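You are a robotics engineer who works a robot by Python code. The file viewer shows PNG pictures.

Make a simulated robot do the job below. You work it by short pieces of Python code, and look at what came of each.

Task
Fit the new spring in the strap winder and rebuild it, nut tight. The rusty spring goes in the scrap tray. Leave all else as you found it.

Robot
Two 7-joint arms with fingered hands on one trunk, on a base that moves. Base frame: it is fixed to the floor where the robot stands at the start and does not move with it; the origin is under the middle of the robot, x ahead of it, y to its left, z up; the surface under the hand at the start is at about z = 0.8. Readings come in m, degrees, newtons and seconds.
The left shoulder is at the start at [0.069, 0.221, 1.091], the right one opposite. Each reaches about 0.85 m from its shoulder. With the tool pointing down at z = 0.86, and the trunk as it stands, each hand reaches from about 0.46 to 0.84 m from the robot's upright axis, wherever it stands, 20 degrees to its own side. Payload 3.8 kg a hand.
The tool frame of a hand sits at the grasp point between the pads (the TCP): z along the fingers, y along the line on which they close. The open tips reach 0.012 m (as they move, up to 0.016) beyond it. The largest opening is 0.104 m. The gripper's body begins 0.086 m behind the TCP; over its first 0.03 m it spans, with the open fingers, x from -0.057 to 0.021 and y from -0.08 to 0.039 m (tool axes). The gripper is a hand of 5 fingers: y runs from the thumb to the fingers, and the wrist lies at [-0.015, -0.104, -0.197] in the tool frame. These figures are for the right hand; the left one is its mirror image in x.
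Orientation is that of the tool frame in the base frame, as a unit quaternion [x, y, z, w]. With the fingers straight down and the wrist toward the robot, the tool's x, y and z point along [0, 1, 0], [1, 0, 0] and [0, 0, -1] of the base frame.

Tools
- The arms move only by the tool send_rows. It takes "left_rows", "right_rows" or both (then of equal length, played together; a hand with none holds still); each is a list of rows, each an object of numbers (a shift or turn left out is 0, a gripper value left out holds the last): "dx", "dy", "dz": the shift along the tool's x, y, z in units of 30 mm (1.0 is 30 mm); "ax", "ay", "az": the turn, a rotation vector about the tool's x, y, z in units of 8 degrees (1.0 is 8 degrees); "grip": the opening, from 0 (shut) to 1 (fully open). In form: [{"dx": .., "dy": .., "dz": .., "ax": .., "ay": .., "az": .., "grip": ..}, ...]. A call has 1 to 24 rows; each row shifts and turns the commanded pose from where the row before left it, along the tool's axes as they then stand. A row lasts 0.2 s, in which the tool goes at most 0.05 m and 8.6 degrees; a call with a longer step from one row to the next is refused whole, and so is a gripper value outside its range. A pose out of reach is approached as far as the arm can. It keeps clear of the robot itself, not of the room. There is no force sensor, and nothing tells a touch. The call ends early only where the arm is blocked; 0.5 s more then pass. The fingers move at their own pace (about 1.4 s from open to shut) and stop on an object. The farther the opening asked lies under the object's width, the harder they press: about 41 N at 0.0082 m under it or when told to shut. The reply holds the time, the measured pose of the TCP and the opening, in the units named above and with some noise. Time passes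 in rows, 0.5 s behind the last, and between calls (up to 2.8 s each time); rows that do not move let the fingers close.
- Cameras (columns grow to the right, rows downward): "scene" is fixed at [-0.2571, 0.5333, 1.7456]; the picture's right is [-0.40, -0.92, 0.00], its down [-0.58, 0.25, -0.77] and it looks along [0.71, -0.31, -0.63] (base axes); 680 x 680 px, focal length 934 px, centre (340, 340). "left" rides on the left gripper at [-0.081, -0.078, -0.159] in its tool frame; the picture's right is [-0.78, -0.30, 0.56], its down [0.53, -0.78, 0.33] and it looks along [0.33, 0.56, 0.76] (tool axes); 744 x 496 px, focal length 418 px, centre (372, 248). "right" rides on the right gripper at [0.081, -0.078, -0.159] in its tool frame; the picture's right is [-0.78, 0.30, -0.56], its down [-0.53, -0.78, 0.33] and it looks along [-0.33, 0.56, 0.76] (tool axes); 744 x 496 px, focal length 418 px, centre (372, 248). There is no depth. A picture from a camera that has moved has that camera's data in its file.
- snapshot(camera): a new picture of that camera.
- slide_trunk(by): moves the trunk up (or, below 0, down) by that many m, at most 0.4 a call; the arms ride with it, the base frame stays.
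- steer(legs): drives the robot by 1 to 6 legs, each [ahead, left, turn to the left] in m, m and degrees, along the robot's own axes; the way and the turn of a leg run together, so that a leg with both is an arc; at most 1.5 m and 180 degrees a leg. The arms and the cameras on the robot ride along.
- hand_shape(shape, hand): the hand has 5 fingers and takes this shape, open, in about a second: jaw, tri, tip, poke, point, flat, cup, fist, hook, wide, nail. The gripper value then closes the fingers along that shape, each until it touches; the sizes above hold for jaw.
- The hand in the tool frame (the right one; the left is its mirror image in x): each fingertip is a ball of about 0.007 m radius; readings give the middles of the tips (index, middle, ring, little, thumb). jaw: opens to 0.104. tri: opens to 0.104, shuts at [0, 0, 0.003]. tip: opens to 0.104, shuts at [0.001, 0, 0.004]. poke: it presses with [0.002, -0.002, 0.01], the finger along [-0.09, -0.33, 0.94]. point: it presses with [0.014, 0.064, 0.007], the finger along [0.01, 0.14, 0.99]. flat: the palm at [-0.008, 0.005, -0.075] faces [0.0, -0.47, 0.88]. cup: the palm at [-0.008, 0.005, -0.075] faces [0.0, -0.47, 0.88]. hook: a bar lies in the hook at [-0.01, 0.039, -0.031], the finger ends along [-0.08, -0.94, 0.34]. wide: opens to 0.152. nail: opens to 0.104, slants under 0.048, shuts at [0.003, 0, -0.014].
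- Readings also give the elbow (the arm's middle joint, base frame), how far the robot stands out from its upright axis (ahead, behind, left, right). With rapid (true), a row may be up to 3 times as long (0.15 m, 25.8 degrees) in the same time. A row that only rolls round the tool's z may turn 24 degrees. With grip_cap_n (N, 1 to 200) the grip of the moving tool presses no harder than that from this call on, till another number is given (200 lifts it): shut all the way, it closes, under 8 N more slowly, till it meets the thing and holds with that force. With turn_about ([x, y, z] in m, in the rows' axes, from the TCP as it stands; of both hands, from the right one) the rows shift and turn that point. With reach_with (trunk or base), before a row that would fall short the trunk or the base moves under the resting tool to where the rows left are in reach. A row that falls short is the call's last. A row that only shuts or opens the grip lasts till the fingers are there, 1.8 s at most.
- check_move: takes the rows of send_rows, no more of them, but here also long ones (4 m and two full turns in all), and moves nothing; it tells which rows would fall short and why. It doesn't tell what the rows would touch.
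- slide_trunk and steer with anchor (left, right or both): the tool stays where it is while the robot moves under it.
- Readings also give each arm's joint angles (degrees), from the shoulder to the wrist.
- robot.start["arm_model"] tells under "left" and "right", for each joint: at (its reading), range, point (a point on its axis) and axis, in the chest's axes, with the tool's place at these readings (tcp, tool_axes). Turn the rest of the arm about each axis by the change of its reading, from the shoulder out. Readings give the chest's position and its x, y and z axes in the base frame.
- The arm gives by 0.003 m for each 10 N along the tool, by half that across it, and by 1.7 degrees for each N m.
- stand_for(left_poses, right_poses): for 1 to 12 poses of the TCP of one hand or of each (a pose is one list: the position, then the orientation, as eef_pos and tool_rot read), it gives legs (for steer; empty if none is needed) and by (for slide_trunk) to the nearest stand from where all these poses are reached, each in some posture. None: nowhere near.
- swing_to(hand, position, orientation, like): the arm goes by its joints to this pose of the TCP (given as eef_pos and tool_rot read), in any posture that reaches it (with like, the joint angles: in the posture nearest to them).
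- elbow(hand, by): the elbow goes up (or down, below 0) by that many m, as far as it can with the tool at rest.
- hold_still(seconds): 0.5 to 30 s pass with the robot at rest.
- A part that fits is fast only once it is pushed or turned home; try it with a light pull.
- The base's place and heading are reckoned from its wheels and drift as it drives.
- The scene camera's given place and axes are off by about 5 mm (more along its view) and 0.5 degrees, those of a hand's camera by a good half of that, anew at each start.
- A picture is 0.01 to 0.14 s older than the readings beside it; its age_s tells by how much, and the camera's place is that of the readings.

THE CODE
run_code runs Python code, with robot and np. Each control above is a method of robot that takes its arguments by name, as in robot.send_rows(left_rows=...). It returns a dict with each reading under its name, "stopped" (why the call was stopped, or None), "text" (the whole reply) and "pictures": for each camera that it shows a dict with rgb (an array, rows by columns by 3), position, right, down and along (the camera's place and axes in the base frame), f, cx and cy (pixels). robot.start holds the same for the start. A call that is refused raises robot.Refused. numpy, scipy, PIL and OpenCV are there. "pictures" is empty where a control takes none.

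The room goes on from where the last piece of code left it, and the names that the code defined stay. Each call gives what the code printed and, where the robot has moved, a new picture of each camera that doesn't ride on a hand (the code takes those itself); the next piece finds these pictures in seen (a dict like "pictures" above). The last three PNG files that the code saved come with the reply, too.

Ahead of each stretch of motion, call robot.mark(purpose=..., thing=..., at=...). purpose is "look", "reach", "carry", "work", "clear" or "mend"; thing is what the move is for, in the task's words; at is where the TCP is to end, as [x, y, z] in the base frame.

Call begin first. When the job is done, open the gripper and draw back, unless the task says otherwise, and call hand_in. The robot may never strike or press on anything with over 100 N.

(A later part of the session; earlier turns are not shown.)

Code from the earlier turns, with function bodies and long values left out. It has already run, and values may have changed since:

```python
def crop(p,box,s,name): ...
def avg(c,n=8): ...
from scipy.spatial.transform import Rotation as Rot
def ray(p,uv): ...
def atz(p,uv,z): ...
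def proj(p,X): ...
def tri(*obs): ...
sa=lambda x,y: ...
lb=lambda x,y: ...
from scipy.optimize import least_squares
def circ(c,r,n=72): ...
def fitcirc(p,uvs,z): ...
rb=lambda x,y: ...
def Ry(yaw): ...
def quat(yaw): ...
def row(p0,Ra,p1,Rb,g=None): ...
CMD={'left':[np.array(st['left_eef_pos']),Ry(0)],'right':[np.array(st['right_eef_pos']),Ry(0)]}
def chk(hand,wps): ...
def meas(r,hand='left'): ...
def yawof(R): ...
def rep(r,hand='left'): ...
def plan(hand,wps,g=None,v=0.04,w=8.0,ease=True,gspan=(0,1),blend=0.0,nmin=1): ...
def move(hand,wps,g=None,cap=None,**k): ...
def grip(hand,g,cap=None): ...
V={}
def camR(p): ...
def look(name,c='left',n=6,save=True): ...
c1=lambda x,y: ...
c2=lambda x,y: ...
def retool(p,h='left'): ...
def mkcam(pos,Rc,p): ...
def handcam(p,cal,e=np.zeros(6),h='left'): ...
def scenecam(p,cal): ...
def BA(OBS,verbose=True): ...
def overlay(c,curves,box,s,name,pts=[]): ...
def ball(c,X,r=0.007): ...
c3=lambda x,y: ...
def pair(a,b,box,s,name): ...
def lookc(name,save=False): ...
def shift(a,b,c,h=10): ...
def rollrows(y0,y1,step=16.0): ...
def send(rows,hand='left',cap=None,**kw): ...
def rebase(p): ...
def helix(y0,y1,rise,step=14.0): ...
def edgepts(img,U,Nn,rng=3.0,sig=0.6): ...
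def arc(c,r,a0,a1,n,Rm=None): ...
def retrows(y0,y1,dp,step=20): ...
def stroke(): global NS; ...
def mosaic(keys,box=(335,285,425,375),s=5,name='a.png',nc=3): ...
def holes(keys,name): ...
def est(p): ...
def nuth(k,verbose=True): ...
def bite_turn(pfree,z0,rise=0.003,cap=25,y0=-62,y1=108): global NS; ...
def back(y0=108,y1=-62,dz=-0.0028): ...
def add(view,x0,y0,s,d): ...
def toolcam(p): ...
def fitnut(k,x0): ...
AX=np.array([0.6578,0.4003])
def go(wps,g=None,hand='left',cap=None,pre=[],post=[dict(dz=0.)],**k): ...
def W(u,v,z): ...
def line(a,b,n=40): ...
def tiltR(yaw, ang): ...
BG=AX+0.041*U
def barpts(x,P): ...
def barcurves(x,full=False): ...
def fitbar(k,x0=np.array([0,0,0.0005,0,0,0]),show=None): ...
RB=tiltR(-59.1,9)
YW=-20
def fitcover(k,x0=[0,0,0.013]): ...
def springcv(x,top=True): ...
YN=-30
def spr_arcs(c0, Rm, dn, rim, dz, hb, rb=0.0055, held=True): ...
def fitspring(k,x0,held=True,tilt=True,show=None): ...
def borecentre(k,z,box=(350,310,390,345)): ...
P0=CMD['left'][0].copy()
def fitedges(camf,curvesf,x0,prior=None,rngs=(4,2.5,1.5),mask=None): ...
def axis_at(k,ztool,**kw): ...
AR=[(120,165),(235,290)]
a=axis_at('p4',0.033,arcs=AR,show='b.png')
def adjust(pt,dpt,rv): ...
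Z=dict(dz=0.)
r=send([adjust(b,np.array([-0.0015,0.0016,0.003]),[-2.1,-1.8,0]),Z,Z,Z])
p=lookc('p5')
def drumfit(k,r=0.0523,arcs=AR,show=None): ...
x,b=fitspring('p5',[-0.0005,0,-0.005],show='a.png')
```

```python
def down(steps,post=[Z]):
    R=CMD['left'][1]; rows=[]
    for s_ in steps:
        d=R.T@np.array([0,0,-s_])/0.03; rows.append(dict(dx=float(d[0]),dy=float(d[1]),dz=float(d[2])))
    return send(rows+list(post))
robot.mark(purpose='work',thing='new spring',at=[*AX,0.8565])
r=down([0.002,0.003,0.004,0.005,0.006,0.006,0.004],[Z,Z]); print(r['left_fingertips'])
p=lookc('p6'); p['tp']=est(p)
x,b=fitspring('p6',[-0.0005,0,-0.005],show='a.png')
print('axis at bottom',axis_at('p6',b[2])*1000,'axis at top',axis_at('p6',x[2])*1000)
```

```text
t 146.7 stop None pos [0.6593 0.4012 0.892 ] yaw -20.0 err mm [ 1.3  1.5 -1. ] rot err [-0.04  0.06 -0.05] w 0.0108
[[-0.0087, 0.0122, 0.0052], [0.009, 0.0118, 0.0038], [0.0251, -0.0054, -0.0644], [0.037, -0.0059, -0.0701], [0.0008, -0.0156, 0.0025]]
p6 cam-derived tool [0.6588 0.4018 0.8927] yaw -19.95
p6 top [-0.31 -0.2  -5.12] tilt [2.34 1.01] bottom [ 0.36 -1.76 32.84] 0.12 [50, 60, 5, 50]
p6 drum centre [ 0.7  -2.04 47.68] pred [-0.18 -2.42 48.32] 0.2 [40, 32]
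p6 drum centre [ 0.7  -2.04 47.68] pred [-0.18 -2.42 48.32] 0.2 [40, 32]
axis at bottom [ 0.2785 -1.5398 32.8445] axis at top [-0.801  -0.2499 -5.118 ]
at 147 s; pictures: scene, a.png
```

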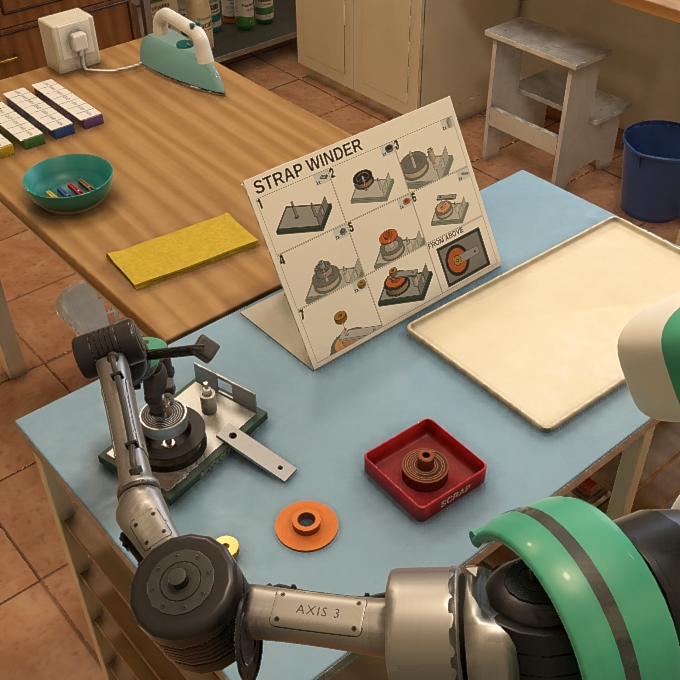

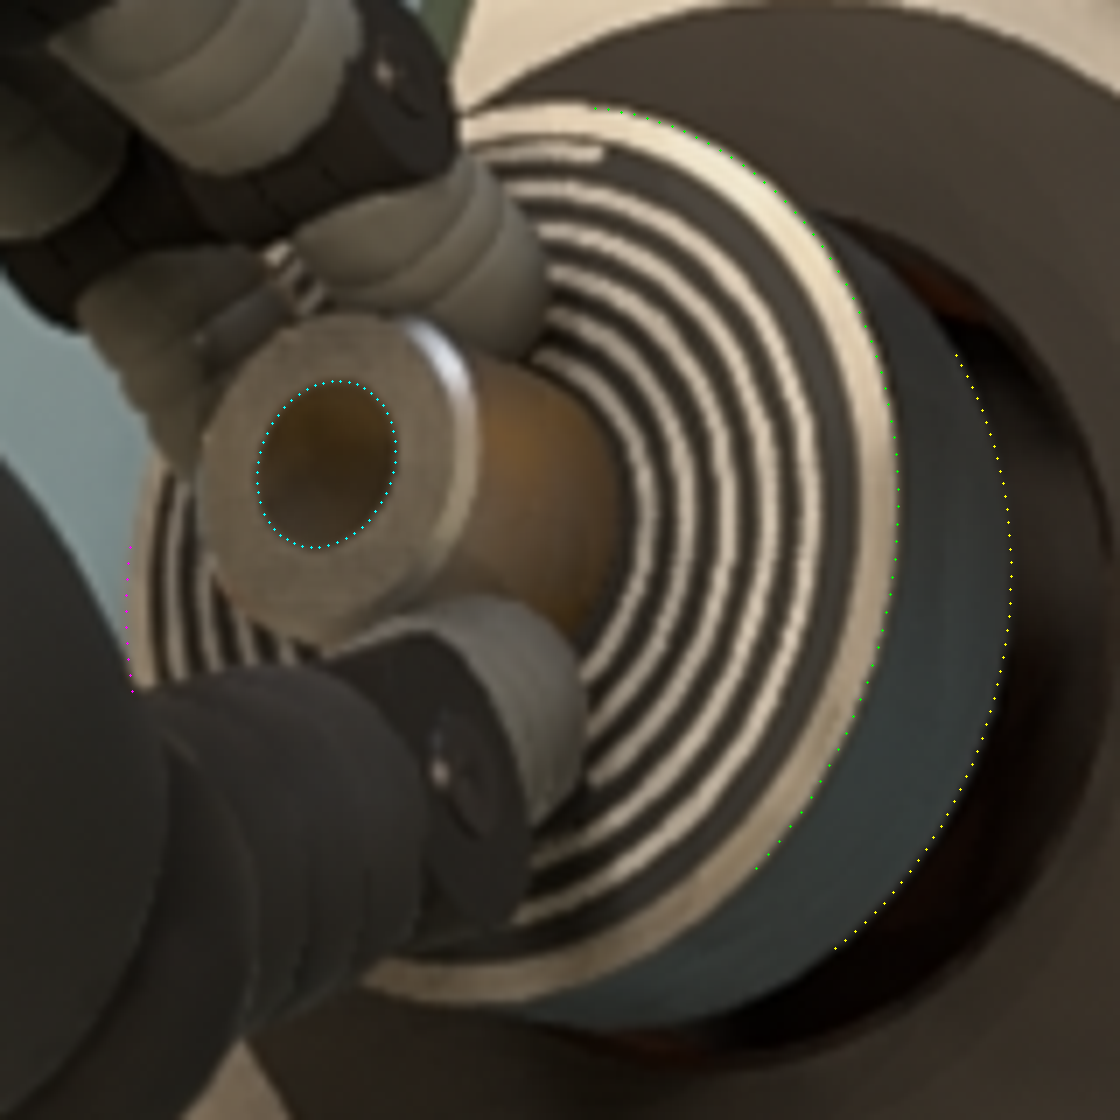

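```python
r=down([0.004,0.006,0.006,0.006,0.006,0.004,0.003,0.002],[Z,Z]); print(r['left_fingertips'])
p=lookc('p7'); p['tp']=est(p)
x,b=fitspring('p7',[-0.0003,0,-0.005]); xd,_=drumfit('p7'); print('seat measure',(xd[2]-x[2])*1000,'(old 17.9)')
mosaic(['o3','p7'],box=(310,240,490,420),s=3.8,nc=2)
```

```text
t 148.8 stop None pos [0.658  0.4004 0.857 ] yaw -20.0 err mm [-0.   0.7  1. ] rot err [ 0.03 -0.03 -0.04] w 0.0107
[[-0.0087, 0.0122, 0.0052], [0.009, 0.0118, 0.0038], [0.0251, -0.0054, -0.0644], [0.037, -0.0059, -0.0701], [0.0008, -0.0156, 0.0025]]
p7 cam-derived tool [0.6561 0.4015 0.8562] yaw -19.93
p7 top [-0.34  0.14 -4.8 ] tilt [1.48 1.76] bottom [ 0.83 -0.84 33.17] 0.11 [37, 60, 10, 0]
p7 drum centre [-0.19 -0.47 12.4 ] pred [-0.    0.51 12.61] 0.31 [40, 35]
seat measure 17.199154833258138 (old 17.9)
at 149 s; pictures: scene, a.png
```

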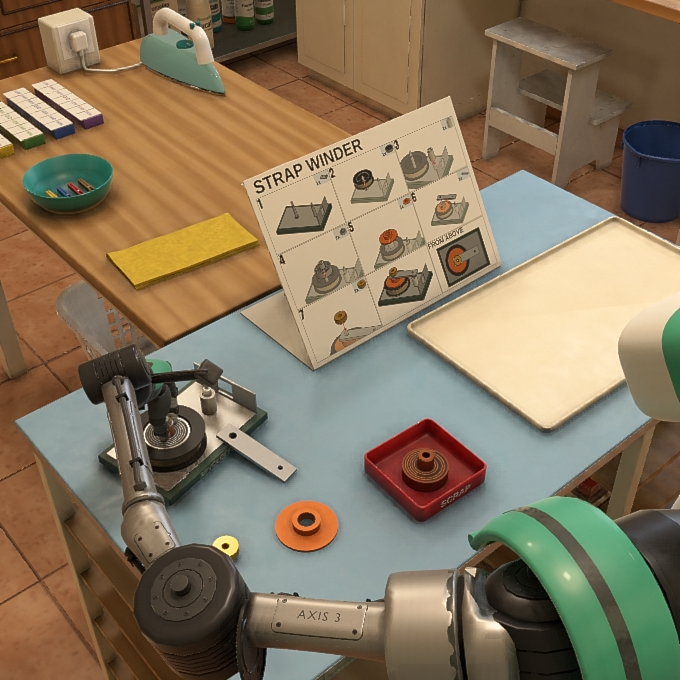

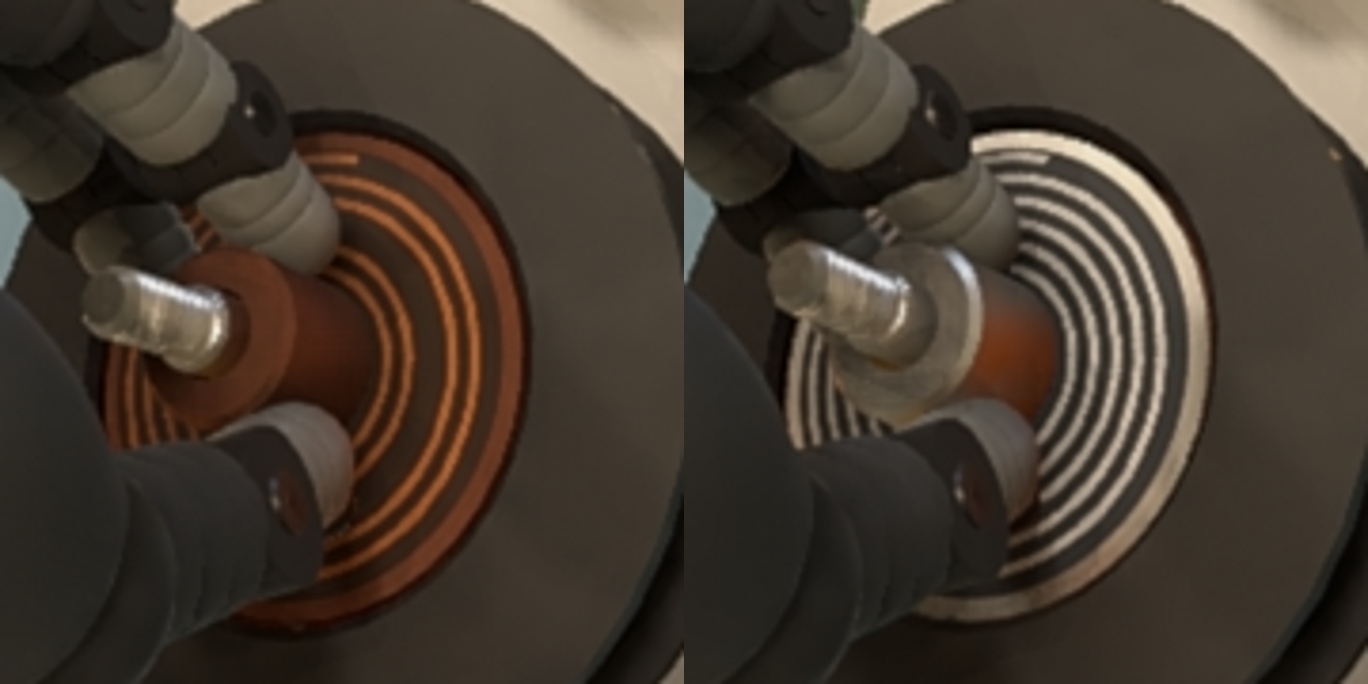

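```python
robot.mark(purpose='clear',thing='new spring',at=[*AX,0.91])
r=send([dict(grip=0.38),Z])
p=lookc('p8'); p['tp']=est(p)
x,b=fitspring('p8',[-0.0003,0,-0.0055]); xd,_=drumfit('p8'); print('seat measure',(xd[2]-x[2])*1000)
rebase(CMD['left'][0]+[0.0005,0.001,-0.001])
CG=np.array([0.4662,0.2758])
robot.mark(purpose='reach',thing='cover',at=[*CG,0.814])
P0=CMD['left'][0].copy()
r=go([([*P0[:2],0.912],YW),([0.59,0.356,0.915],-14),([*(CG+[0.01,0.007]),0.865],-2),([*CG,0.835],0)],g=0.52,gspan=(0.2,0.8),blend=0.8,v=0.035,post=[dict(dz=0.3),dict(dz=0.25),dict(dz=0.12),Z,Z])
p=lookc('c8'); p['tp']=est(p); xc=fitcover('c8',[0,0,0.0125])
mosaic(['p8','c8'],box=(300,220,490,430),s=3.6,nc=2)
s=look('s10','scene',save=False); pair(V['s7'],s,(120,385,220,480),7,'b.png')
```

```text
t 150.7 stop None pos [0.6574 0.4    0.856 ] yaw -19.9 err mm [-0.6  0.3 -0. ] rot err [0.05 0.13 0.05] w 0.0361
p8 cam-derived tool [0.6555 0.4017 0.8549] yaw -19.99
p8 top [-0.33 -0.3  -5.93] tilt [1.47 1.89] bottom [ 0.92 -1.27 32.04] 0.09 [40, 60, 10, 0]
p8 drum centre [ 0.45 -0.77 12.12] pred [ 0.28  1.13 11.5 ] 0.08 [40, 11]
seat measure 18.050534652643528
t 154.1 stop None pos [0.4641 0.2753 0.8158] yaw 0.2 err mm [-2.1 -0.5  0.9] rot err [ 0.   -0.    0.16] w 0.0528
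c8 cam-derived tool [0.4655 0.2756 0.8156] yaw 0.12
c8 [ 2.03  3.16 17.75] [-1.7 -0.2] 0.43 [23, 15, 48, 24, 30]
at 154 s; pictures: scene, a.png, b.png
```

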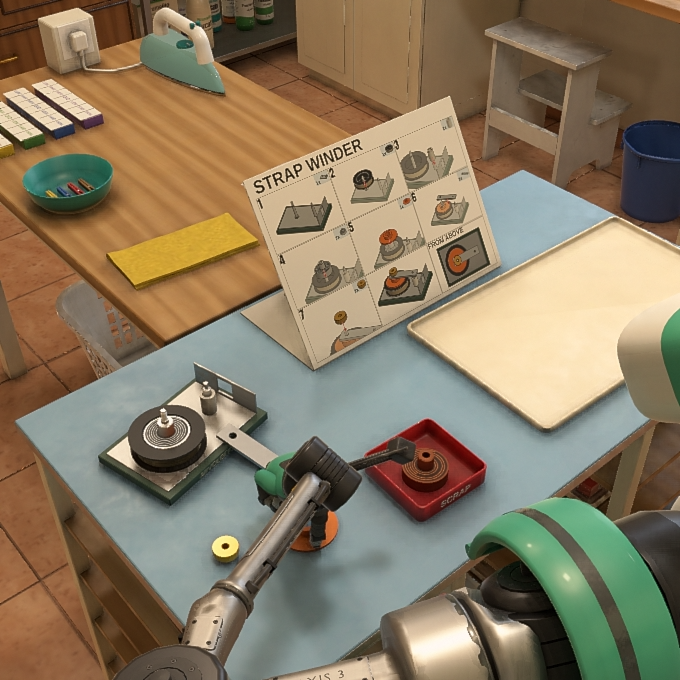

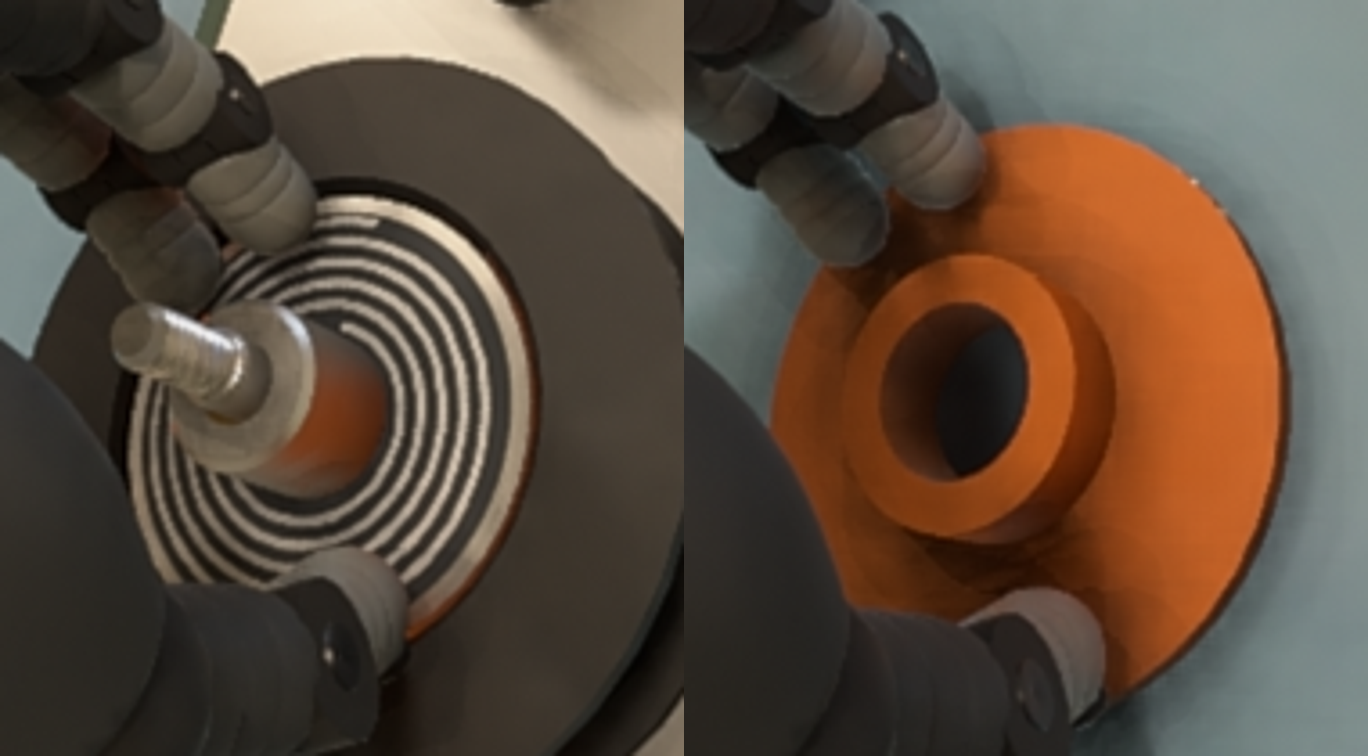

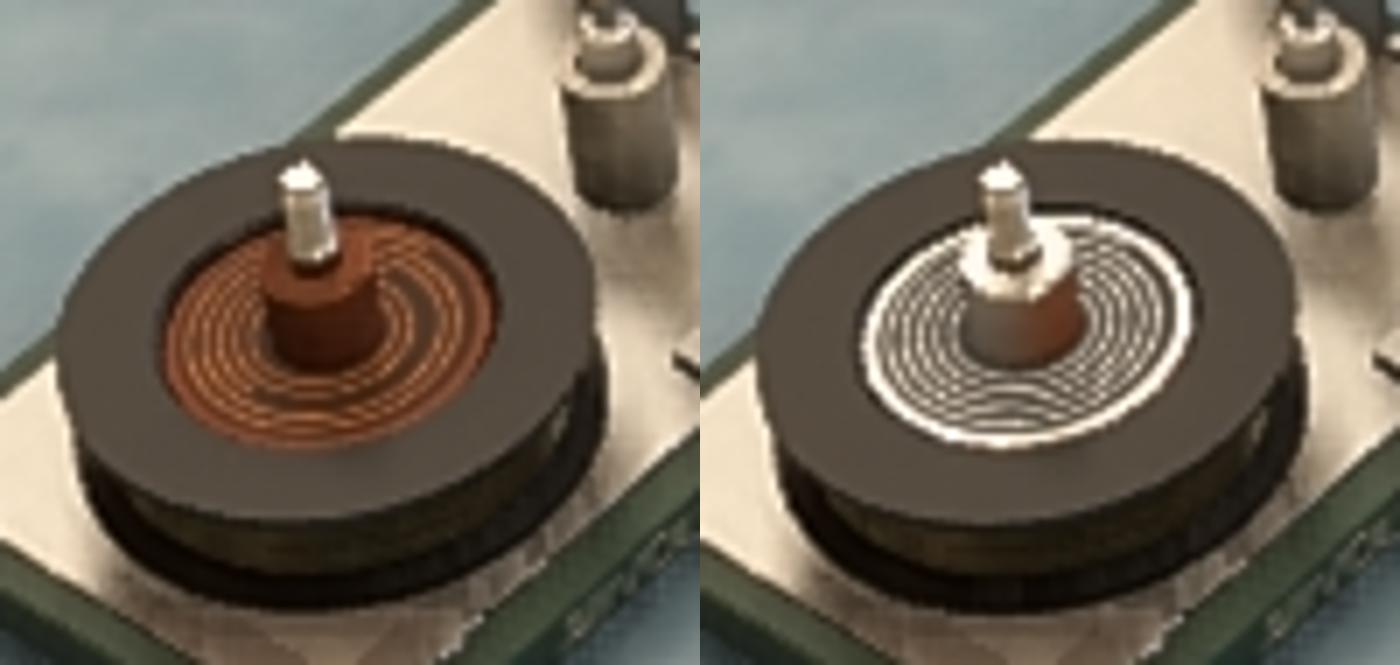

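```python
def fitcover(k,x0=[0,0,0.013],show=None,rngs=(5,3,2,1.5)):
    Tc=toolcam(V[k])
    def cv(x):
        Rm=Rot.from_rotvec([x[3],x[4],0]).as_matrix()
        return [arc(x[:3],0.0403,122,165,30,Rm),arc(x[:3],0.0403,22,48,15,Rm),arc(x[:3]-Rm[:,2]*0.0108,0.0117,0,350,50,Rm),arc(x[:3]+Rm[:,2]*0.004,0.0403,195,260,30,Rm),arc(x[:3]-Rm[:,2]*0.0108,0.0181,160,240,30,Rm)]
    x,e,n=fitedges(lambda x:Tc,cv,list(x0)+[0,0],prior=lambda x:x[3:]/0.03,rngs=rngs); print(k,(x[:3]*1000).round(2),np.degrees(x[3:]).round(1),round(e,2),n)
    if show: overlay(Tc,cv(x),(300,230,490,440),5,show)
    return x
for k in ['c3','c7']: fitcover(k,[0.0013,0,0.0135],rngs=(3,2,1.5))
X=atz(toolcam(V['c8']),(300+(955-684)/3.6,220+393/3.6),0.003); print(X)
xc=fitcover('c8',[X[0],X[1],0.0138],show='a.png',rngs=(3,2,1.5))
```

```text
c3 [ 1.37 -0.09 13.23] [0.  0.1] 0.12 [30, 11, 45, 3, 30]
c7 [ 1.36  0.35 14.52] [ 0.2 -0. ] 0.12 [30, 13, 50, 30, 30]
[0.0001 0.0003 0.003 ]
c8 [ 0.06  0.56 13.5 ] [ 0.5 -0.2] 0.12 [30, 15, 50, 30, 30]
at 154 s; pictures: a.png
```

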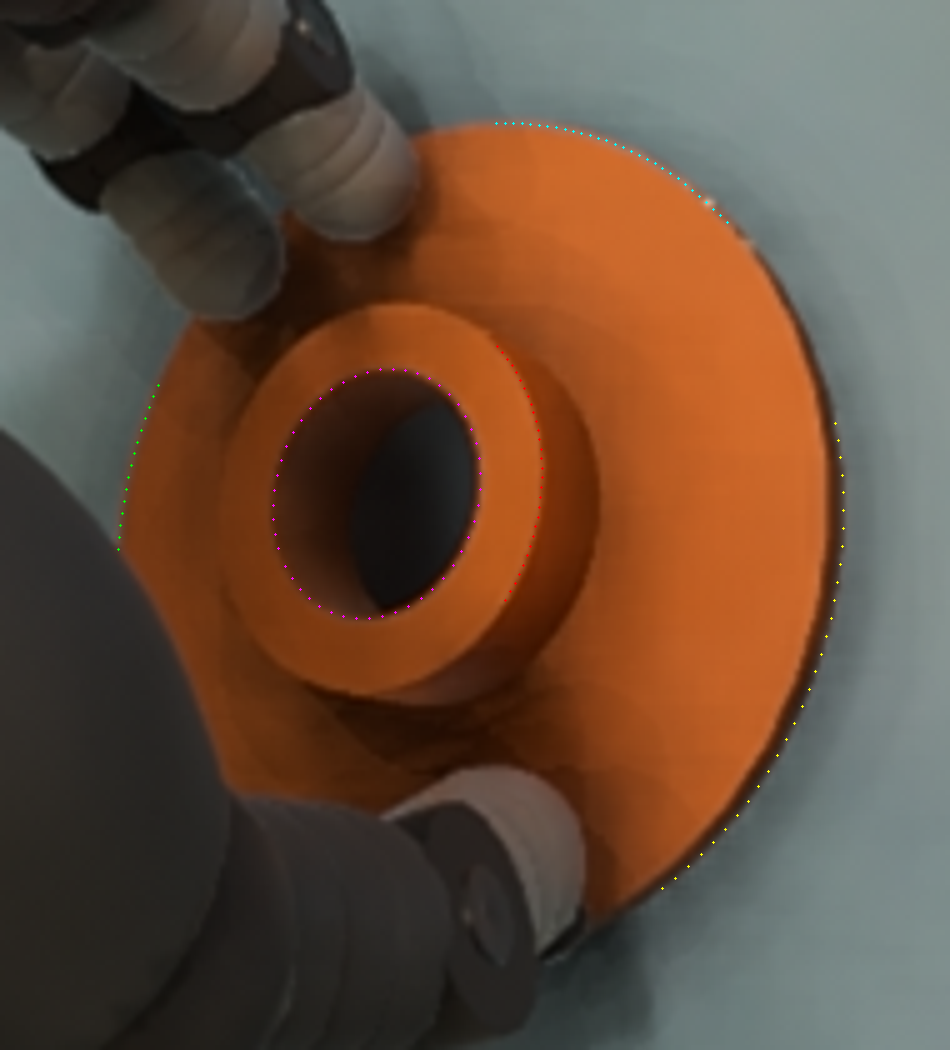

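```python
r=send([dict(dz=0.04,dy=0.015,grip=0.42),dict(grip=0.),Z,Z],cap=10); print(r['left_fingertips'])
p=lookc('c9'); p['tp']=est(p); fitcover('c9',[0,0,0.0123],rngs=(3,2,1.5))
robot.mark(purpose='carry',thing='cover',at=[*AX,0.862])
P0=CMD['left'][0].copy()
r=go([(P0+[0.005,0.003,0.05],-2),([0.585,0.353,0.92],-14),([*AX,0.92],YW),([*AX,0.903],YW)],pre=[dict(dz=-0.15)],blend=0.9,v=0.03,post=[dict(dz=0.25),dict(dz=0.25),dict(dz=0.15),Z,Z]); print(r['left_fingertips'])
p=lookc('c10'); p['tp']=est(p); xc=fitcover('c10',[0,0,0.0123],show='a.png',rngs=(3,2,1.5))
print(axis_at('c10',xc[2]+0.004,arcs=[(135,165),(215,285)],show='b.png')*1000)
```

```text
t 155.6 stop None pos [0.4667 0.2749 0.8165] yaw 0.1 err mm [ 0.  -0.9  2.8] rot err [-0.08 -0.24  0.08] w 0.0318
[[-0.0086, 0.0237, 0.0038], [0.01, 0.0226, 0.0024], [0.0256, -0.0067, -0.0641], [0.0361, -0.0071, -0.0692], [0.0003, -0.0202, 0.002]]
c9 cam-derived tool [0.4661 0.2757 0.8167] yaw 0.16
c9 [-0.37  3.18 13.41] [ 0.5 -0.1] 0.13 [30, 14, 50, 30, 30]
t 159.3 stop None pos [0.6583 0.402  0.8818] yaw -20.0 err mm [ 0.5  1.7 -1.7] rot err [-0.16  0.03  0.05] w 0.0322
[[-0.0083, 0.0239, 0.0035], [0.01, 0.0226, 0.0024], [0.0244, -0.0046, -0.066], [0.0368, -0.006, -0.0708], [-0.0011, -0.0205, 0.0021]]
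c10 cam-derived tool [0.6592 0.401  0.8832] yaw -19.96
c10 [-0.83  2.48 12.96] [ 0.6 -0.7] 0.14 [27, 13, 50, 28, 30]
c10 drum centre [-0.26 -0.14 38.99] pred [-1.47 -0.5  38.52] 0.2 [40, 36]
[-0.261  -0.1373 16.9604]
at 159 s; pictures: scene, a.png, b.png
```

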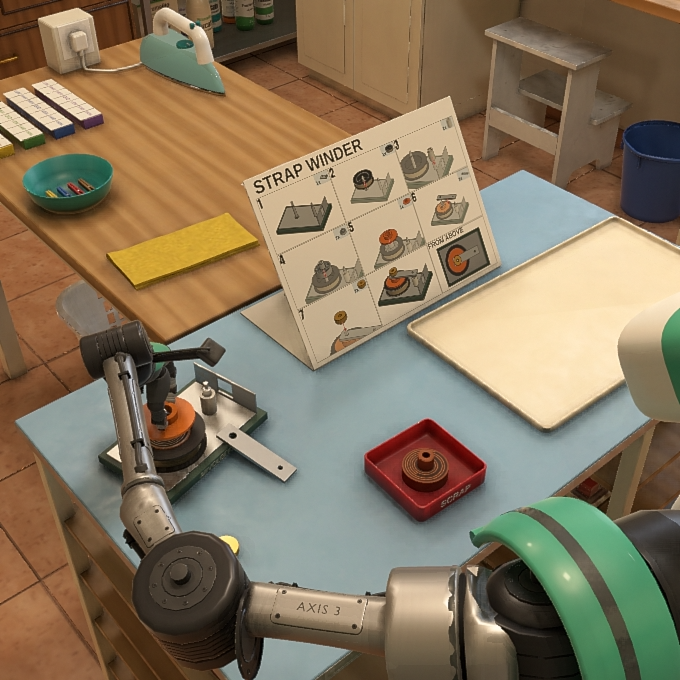

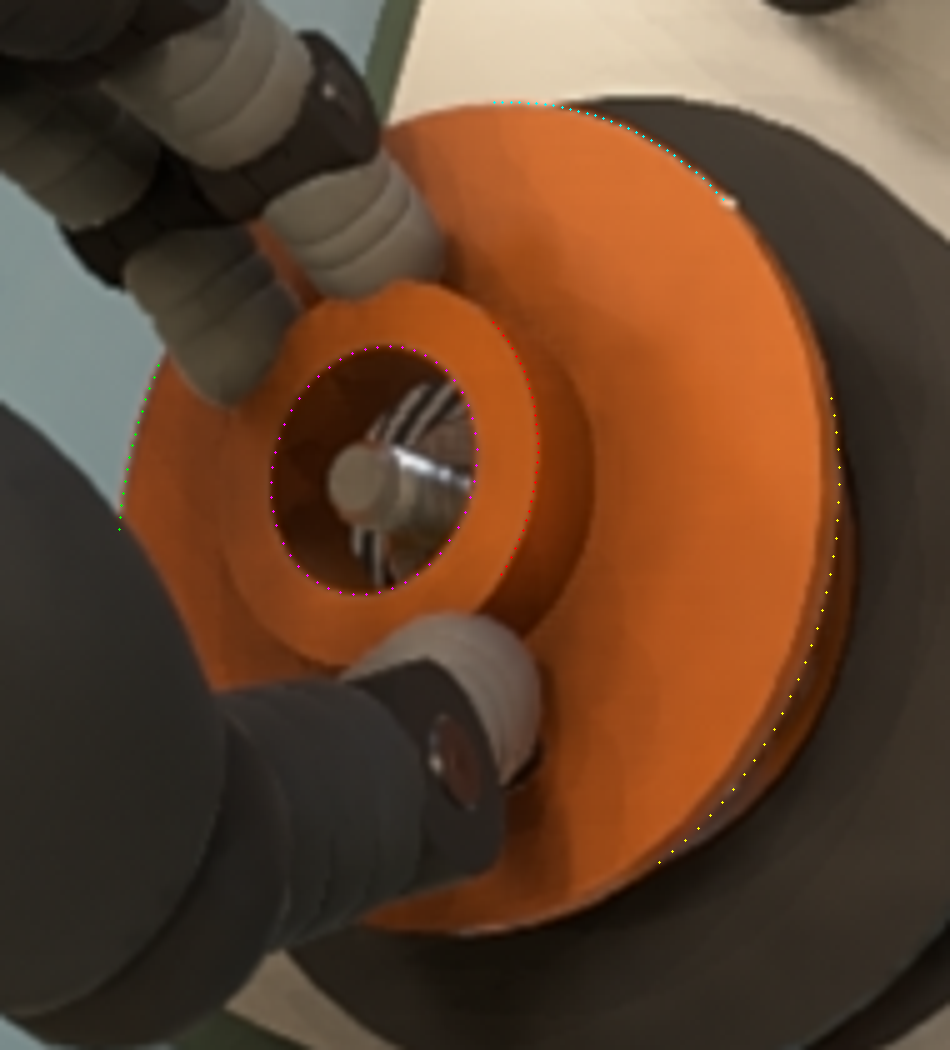

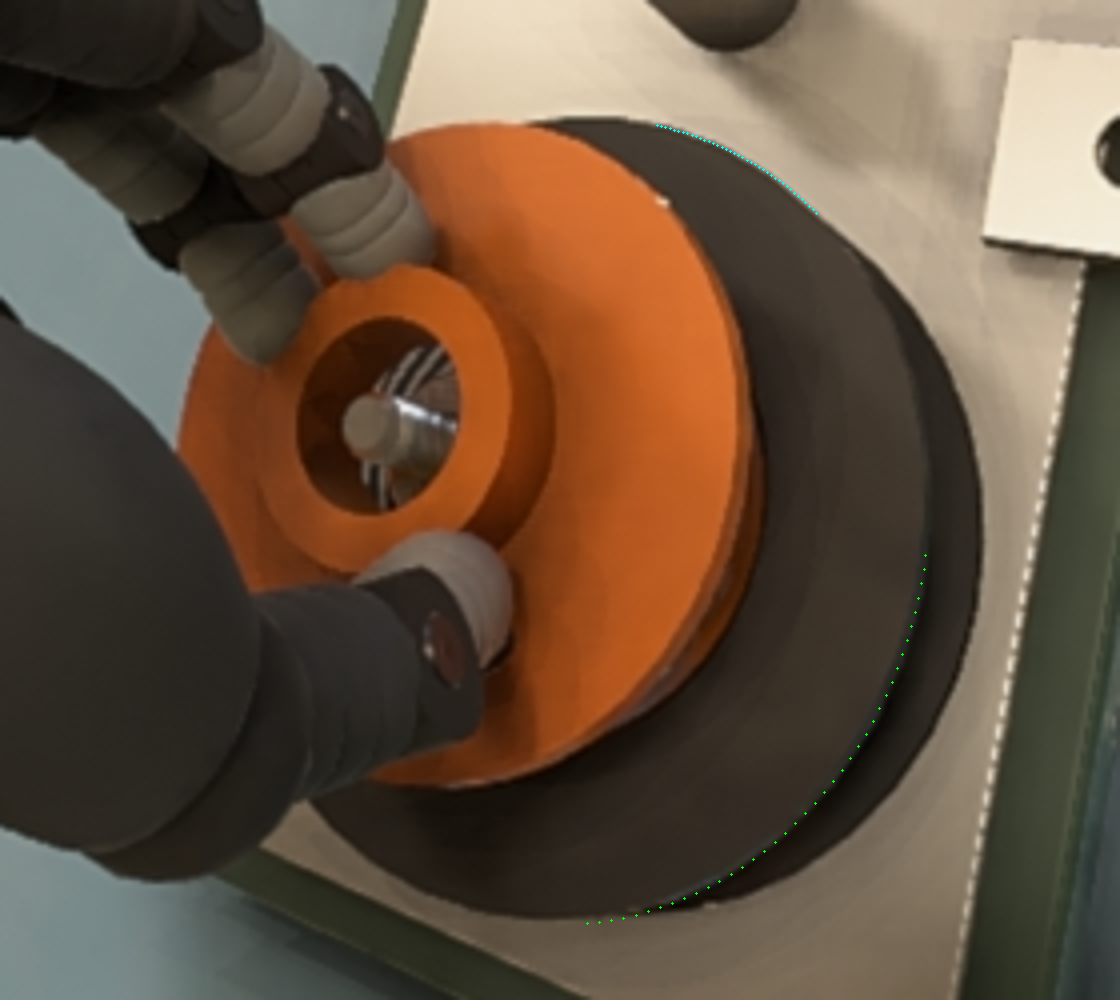

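```python
A2=[(135,165),(215,285)]
for k in ['c3','c10']:
    drumfit(k,arcs=A2); drumfit(k,arcs=[(135,165),(245,285)])
def platefit(k,show=None):
    """winder origin (axis at z=0.82) in the tool frame, from the fixed plate/plinth edges"""
    p=V[k]; Tc=toolcam(p)
    def cv(x):
        Rm=p['tR'].T@Rot.from_rotvec([0,0,x[3]]).as_matrix()
        return [ (c_-np.r_[AX,0.82])@Rm.T+x[:3] for c_ in EDG]
    x0=np.r_[p['tR'].T@(np.r_[AX,0.82]-p['tp']),0]
    x,e,n=fitedges(lambda x:Tc,cv,x0,prior=lambda x:np.r_[x[3]/0.003,(x[:3]-x0[:3])/0.002],rngs=(3,2,1.5))
    if show: overlay(Tc,cv(x),(230,130,640,496),3,show)
    print(k,(x[:3]*1000).round(2),round(np.degrees(x[3]),2),'pred',(x0[:3]*1000).round(2),round(e,2),n); return x
for k,uv,zd in [('o1',(300+436/5,230+533/5),52.19),('o2',(337,317.8),14.25),('c10',(371.6,326.4),38.99)]:
    print(k,[(atz(toolcam(V[k]),uv,(zd-h)/1000)*1000).round(2) for h in (39,40)])
```

```text
c3 drum centre [ 1.44  0.74 19.77] pred [ 1.61  0.86 18.86] 0.23 [40, 38]
c3 drum centre [ 1.42  0.44 18.43] pred [ 1.61  0.86 18.86] 0.22 [40, 32]
c10 drum centre [-0.26 -0.14 38.99] pred [-1.47 -0.5  38.52] 0.2 [40, 36]
c10 drum centre [-0.25 -0.38 37.7 ] pred [-1.47 -0.5  38.52] 0.16 [40, 32]
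o1 [array([ 0.52, -1.42, 13.19]), array([ 0.03, -1.87, 12.19])]
o2 [array([  1.16,   0.22, -24.75]), array([  0.52,  -0.36, -25.75])]
c10 [array([-0.07,  0.96, -0.01]), array([-0.6 ,  0.46, -1.01])]
at 159 s; pictures: none, as the robot has not moved
```

```python
r=send([dict(dx=0.0005/0.03,dy=-0.0026/0.03,dz=0.02),Z,dict(dz=0.06),dict(dz=0.07),dict(dz=0.1),Z,Z])
p=lookc('c11'); p['tp']=est(p); xc=fitcover('c11',[-0.0008,0.0025,0.013],rngs=(3,2,1.5)); xd,_=drumfit('c11',arcs=[(135,165),(245,285)])
print('gap',(xd[2]-xc[2])*1000,'seated 5.2')
mosaic(['c10','c11'],box=(300,230,500,440),s=3.4,nc=2)
```

```text
t 160.9 stop None pos [0.6552 0.4004 0.8765] yaw -20.0 err mm [-0.3 -1.3  0.5] rot err [-0.25 -0.04  0.05] w 0.0314
c11 cam-derived tool [0.6533 0.4008 0.8772] yaw -19.98
c11 [-0.26  2.68 13.01] [0.1 2.1] 0.11 [30, 13, 48, 30, 30]
c11 drum centre [ 0.93  2.29 32.35] pred [ 0.95  3.38 32.86] 0.21 [40, 35]
gap 19.338053470700675 seated 5.2
at 161 s; pictures: scene, a.png
```

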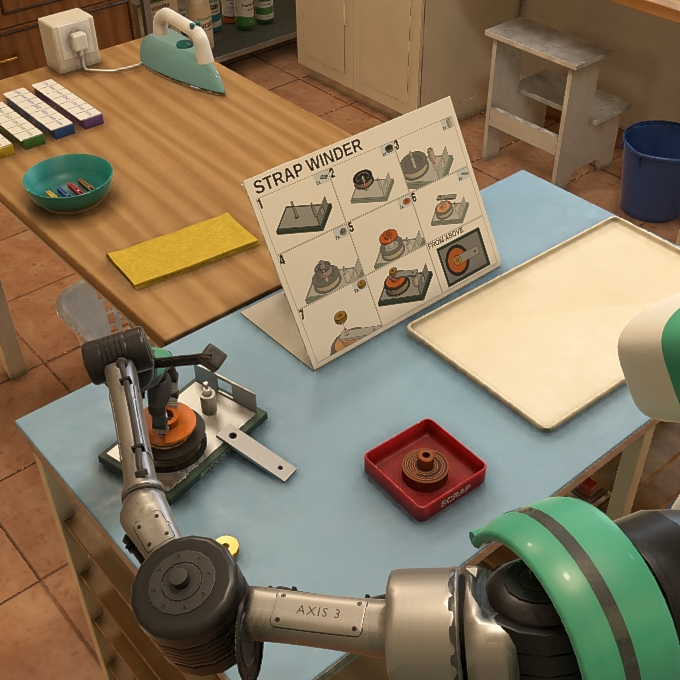

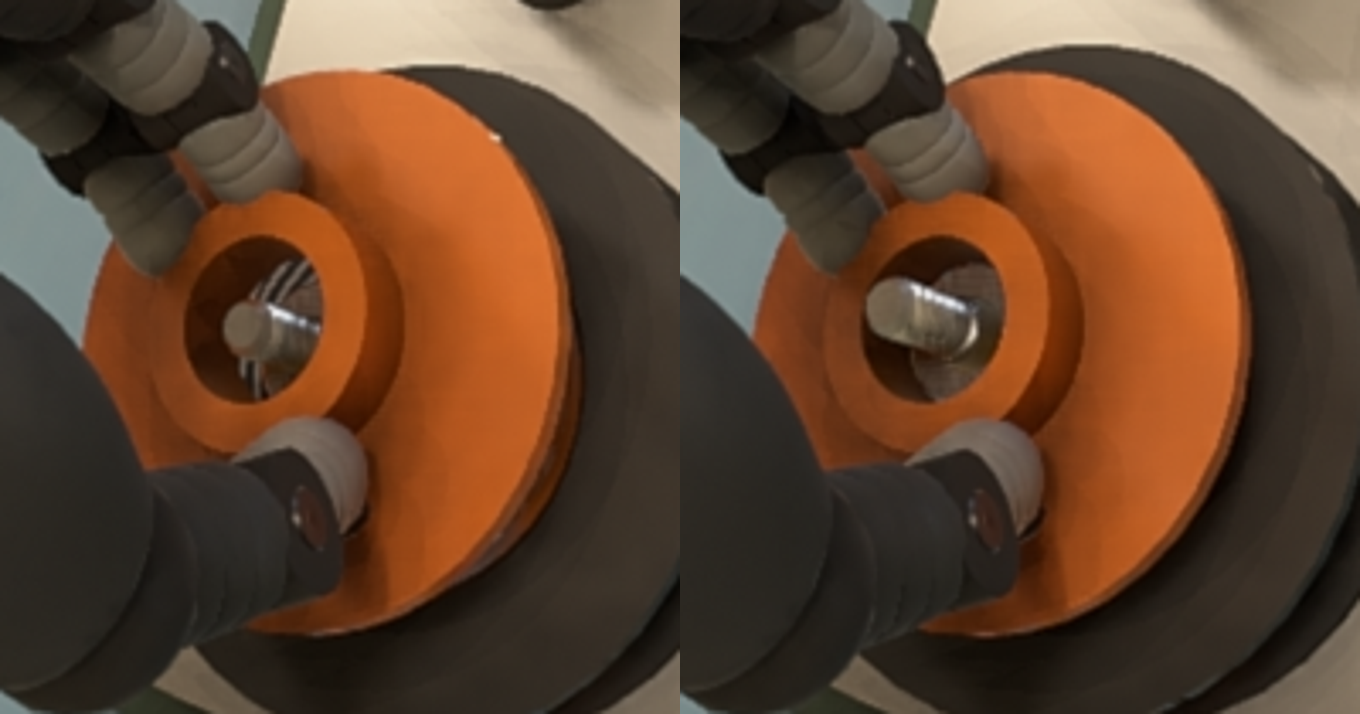

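```python
r=send([dict(dx=0.001/0.03,dy=-0.0002/0.03,dz=0.02),dict(dz=0.08),dict(dz=0.12),dict(dz=0.13),dict(dz=0.1),dict(dz=0.05),Z,Z]); print(r['left_fingertips'])
p=lookc('c12'); p['tp']=est(p); xc=fitcover('c12',[-0.0003,0.0025,0.013],rngs=(3,2,1.5)); xd,_=drumfit('c12',arcs=[(135,165),(245,285)])
print('gap',(xd[2]-xc[2])*1000,'seated 5.2')
mosaic(['c3','c12'],box=(300,230,500,440),s=3.4,nc=2)
```

```text
t 162.7 stop None pos [0.655  0.4031 0.8626] yaw -19.9 err mm [-0.7  0.4  1.6] rot err [-0.38 -0.26  0.05] w 0.0314
[[-0.009, 0.0238, 0.0046], [0.01, 0.0226, 0.0024], [0.0244, -0.0046, -0.066], [0.0368, -0.006, -0.0708], [-0.0005, -0.0195, 0.0017]]
c12 cam-derived tool [0.6542 0.4026 0.862 ] yaw -19.88
c12 [-0.62  2.89 12.94] [0.4 0.2] 0.11 [30, 14, 42, 2, 30]
c12 drum centre [-0.77  2.85 16.7 ] pred [-1.27  3.85 18.32] 0.21 [40, 33]
gap 3.76441021979897 seated 5.2
at 163 s; pictures: scene, a.png
```

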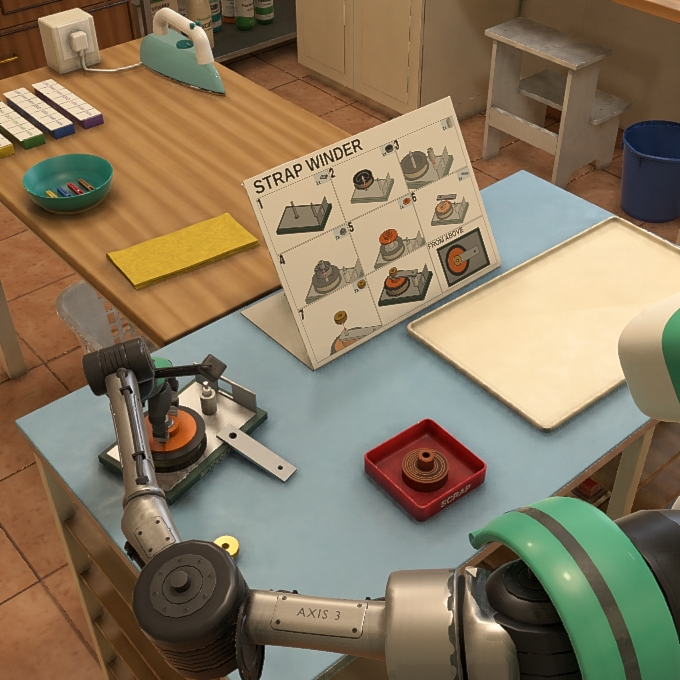

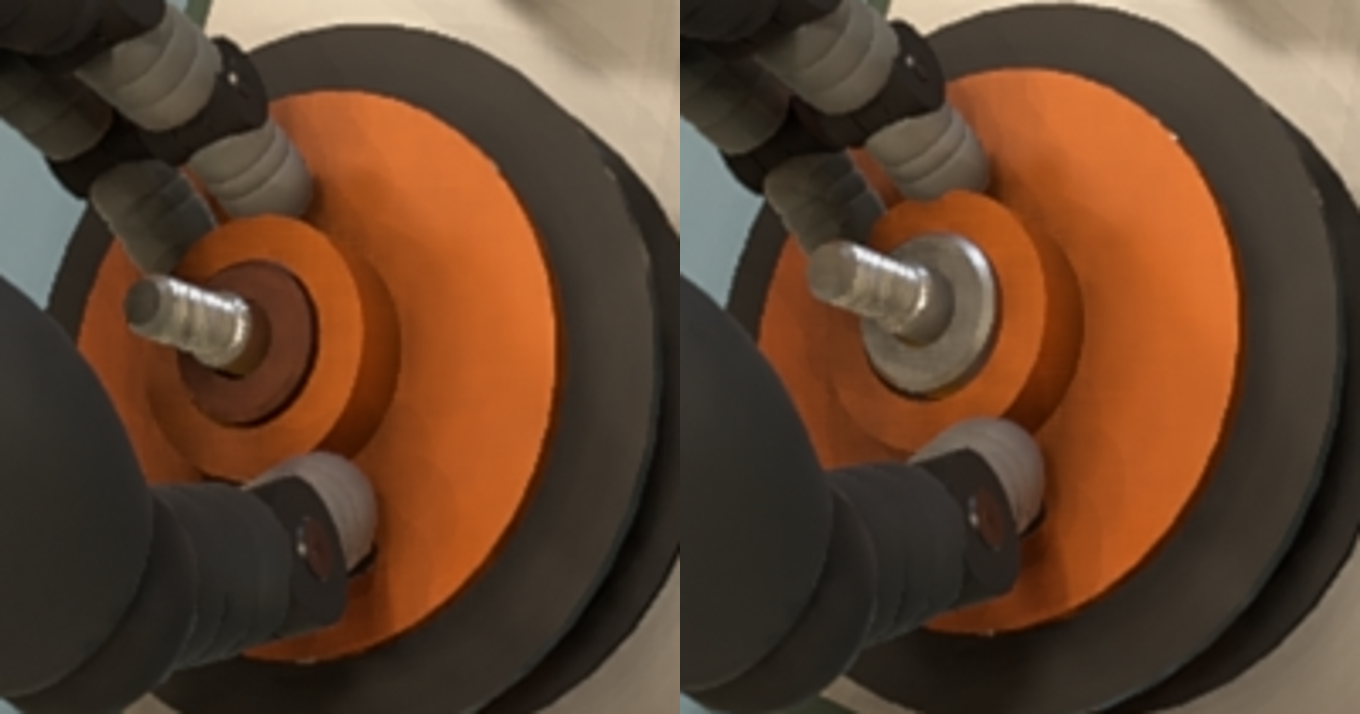

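```python
robot.mark(purpose='clear',thing='cover',at=[*AX,0.91])
r=send([dict(grip=0.5,dz=-0.03),dict(grip=0.5)])
PBG=np.array([0.6018,0.2930,0.8166])
robot.mark(purpose='reach',thing='bar',at=PBG.tolist())
P0=CMD['left'][0].copy()
r=go([([*P0[:2],0.912],Ry(YW)),(W(0.04,-0.07,0.912),Ry(-42)),(PBG-RB[:,2]*0.045,RB),(PBG-RB[:,2]*0.012,RB)],g=0.42,gspan=(0.3,0.9),blend=0.8,v=0.03,post=[dict(dz=0.25),dict(dz=0.15),Z,Z])
p=lookc('b8'); p['tp']=est(p)
print(shift(V['b7'],p,[(448,286),(470,239),(499,291)],6),shift(V['b5'],p,[(447,285),(469,238),(498,290)],6))
mosaic(['b7','b8'],box=(310,220,530,420),s=3.2,nc=2)
s=look('s11','scene',save=False); pair(V['s5'],s,(120,385,220,480),7,'b.png')
```

```text
t 164.6 stop None pos [0.6551 0.4028 0.8627] yaw -19.9 err mm [-0.6  0.1  0.8] rot err [-0.35 -0.1   0.05] w 0.0518
t 167.4 stop None pos [0.6017 0.2931 0.8168] yaw -59.0 err mm [-0.1  0.1  0.2] rot err [-0.1   0.4   0.05] w 0.0438
b8 cam-derived tool [0.6017 0.2934 0.8165] yaw -58.98
[[1.6699999570846558, 2.440000057220459], [1.809999942779541, 2.8299999237060547], [1.8600000143051147, 2.9200000762939453]] [[2.319999933242798, 2.9200000762939453], [2.859999895095825, 3.299999952316284], [3.0399999618530273, 3.8299999237060547]]
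at 167 s; pictures: scene, a.png, b.png
```

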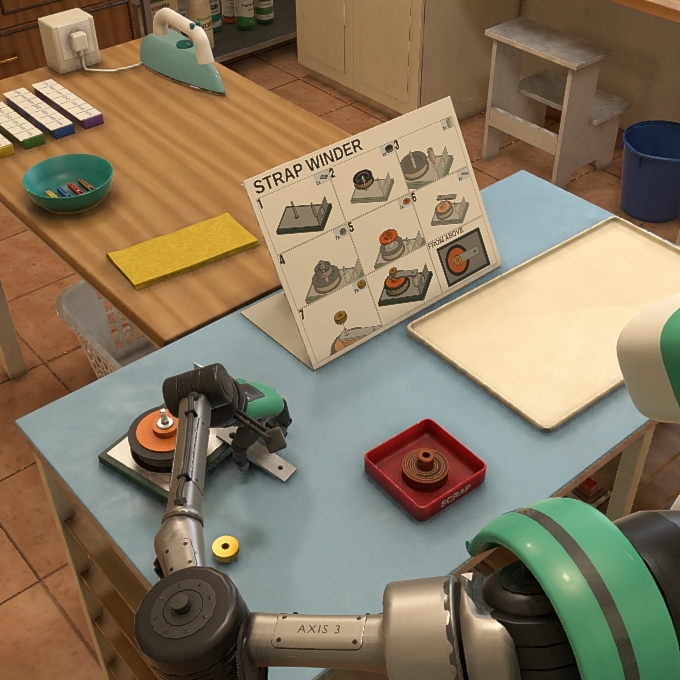

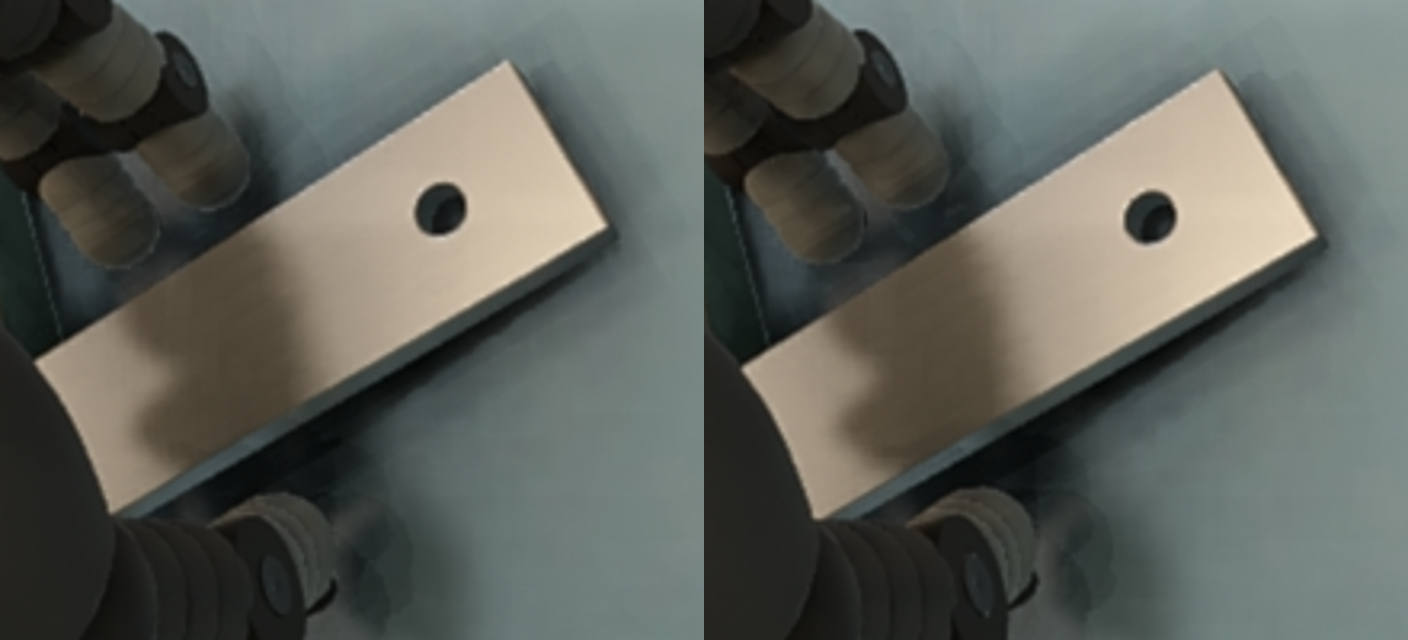

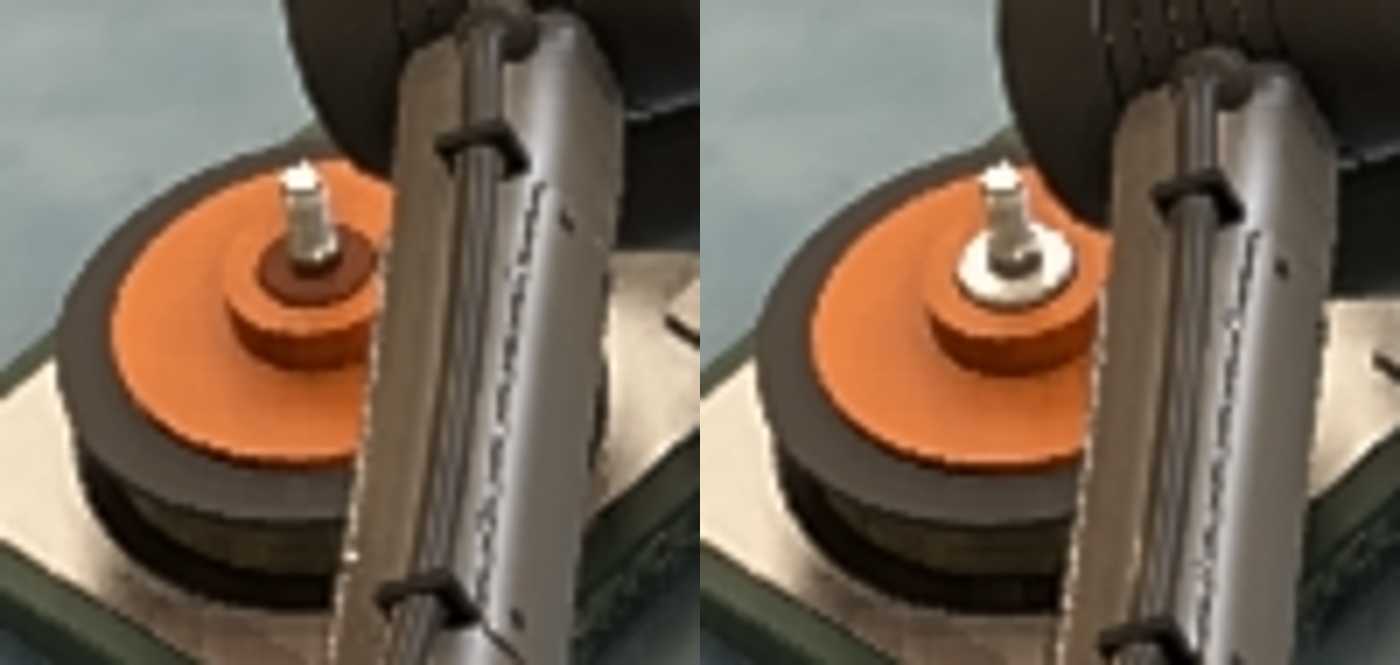

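```python
r=send([dict(dy=-0.001/0.03,dz=0.0008/0.03,ay=1.2/8,grip=0.34),dict(grip=0.),Z,Z],cap=15); print(r['left_fingertips'])
p=lookc('b9'); p['tp']=est(p)
print(shift(V['b5'],p,[(447,285),(469,238),(498,290)],6))
robot.mark(purpose='carry',thing='bar',at=[*BG,0.869])
P0=CMD['left'][0].copy()
r=go([(P0+[0,0,0.06],tiltR(-50,7)),(W(0.05,-0.05,0.912),Ry(-5)),([*BG,0.912],Ry(28)),([*BG,0.899],Ry(31))],pre=[dict(dz=-0.15)],blend=1.2,v=0.022,w=8.2,post=[Z,Z,Z]); print(r['left_fingertips'])
p=lookc('b10'); p['tp']=est(p)
print(shift(V['b4'],p,[(447,285),(469,238),(498,290),(493,190),(523,197)],6))
mosaic(['b4','b10'],box=(310,180,560,420),s=2.8,nc=2)
s=look('s12','scene',save=False); pair(V['s4'],s,(120,360,220,460),7,'b.png')
```

```text
t 169.7 stop None pos [0.6012 0.2936 0.8164] yaw -59.0 err mm [-0.2 -0.3  0.6] rot err [-0.21  0.02  0.06] w 0.0221
[[-0.0084, 0.0177, 0.0037], [0.0091, 0.0168, 0.0033], [0.024, -0.0067, -0.0628], [0.0358, -0.0074, -0.068], [0.0003, -0.0214, 0.0038]]
b9 cam-derived tool [0.601  0.2931 0.8163] yaw -59.03
[[-0.44999998807907104, 1.159999966621399], [0.009999999776482582, 0.949999988079071], [-0.25999999046325684, 1.6799999475479126]]
t 173.4 stop None pos [0.6794 0.365  0.8991] yaw 31.1 err mm [ 0.5 -0.1  0.1] rot err [-0.11 -0.2   0.08] w 0.0212
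[[-0.0084, 0.0177, 0.0037], [0.0091, 0.0168, 0.0033], [0.0247, -0.004, -0.0648], [0.0375, -0.0057, -0.07], [0.0003, -0.0214, 0.0038]]
b10 cam-derived tool [0.6786 0.3652 0.9   ] yaw 31.20
[[0.47999998927116394, 1.690000057220459], [0.05999999865889549, 1.399999976158142], [1.2799999713897705, 2.069999933242798], [3.75, 2.359999895095825], [1.4900000095367432, -1.059999942779541]]
at 173 s; pictures: scene, a.png, b.png
```

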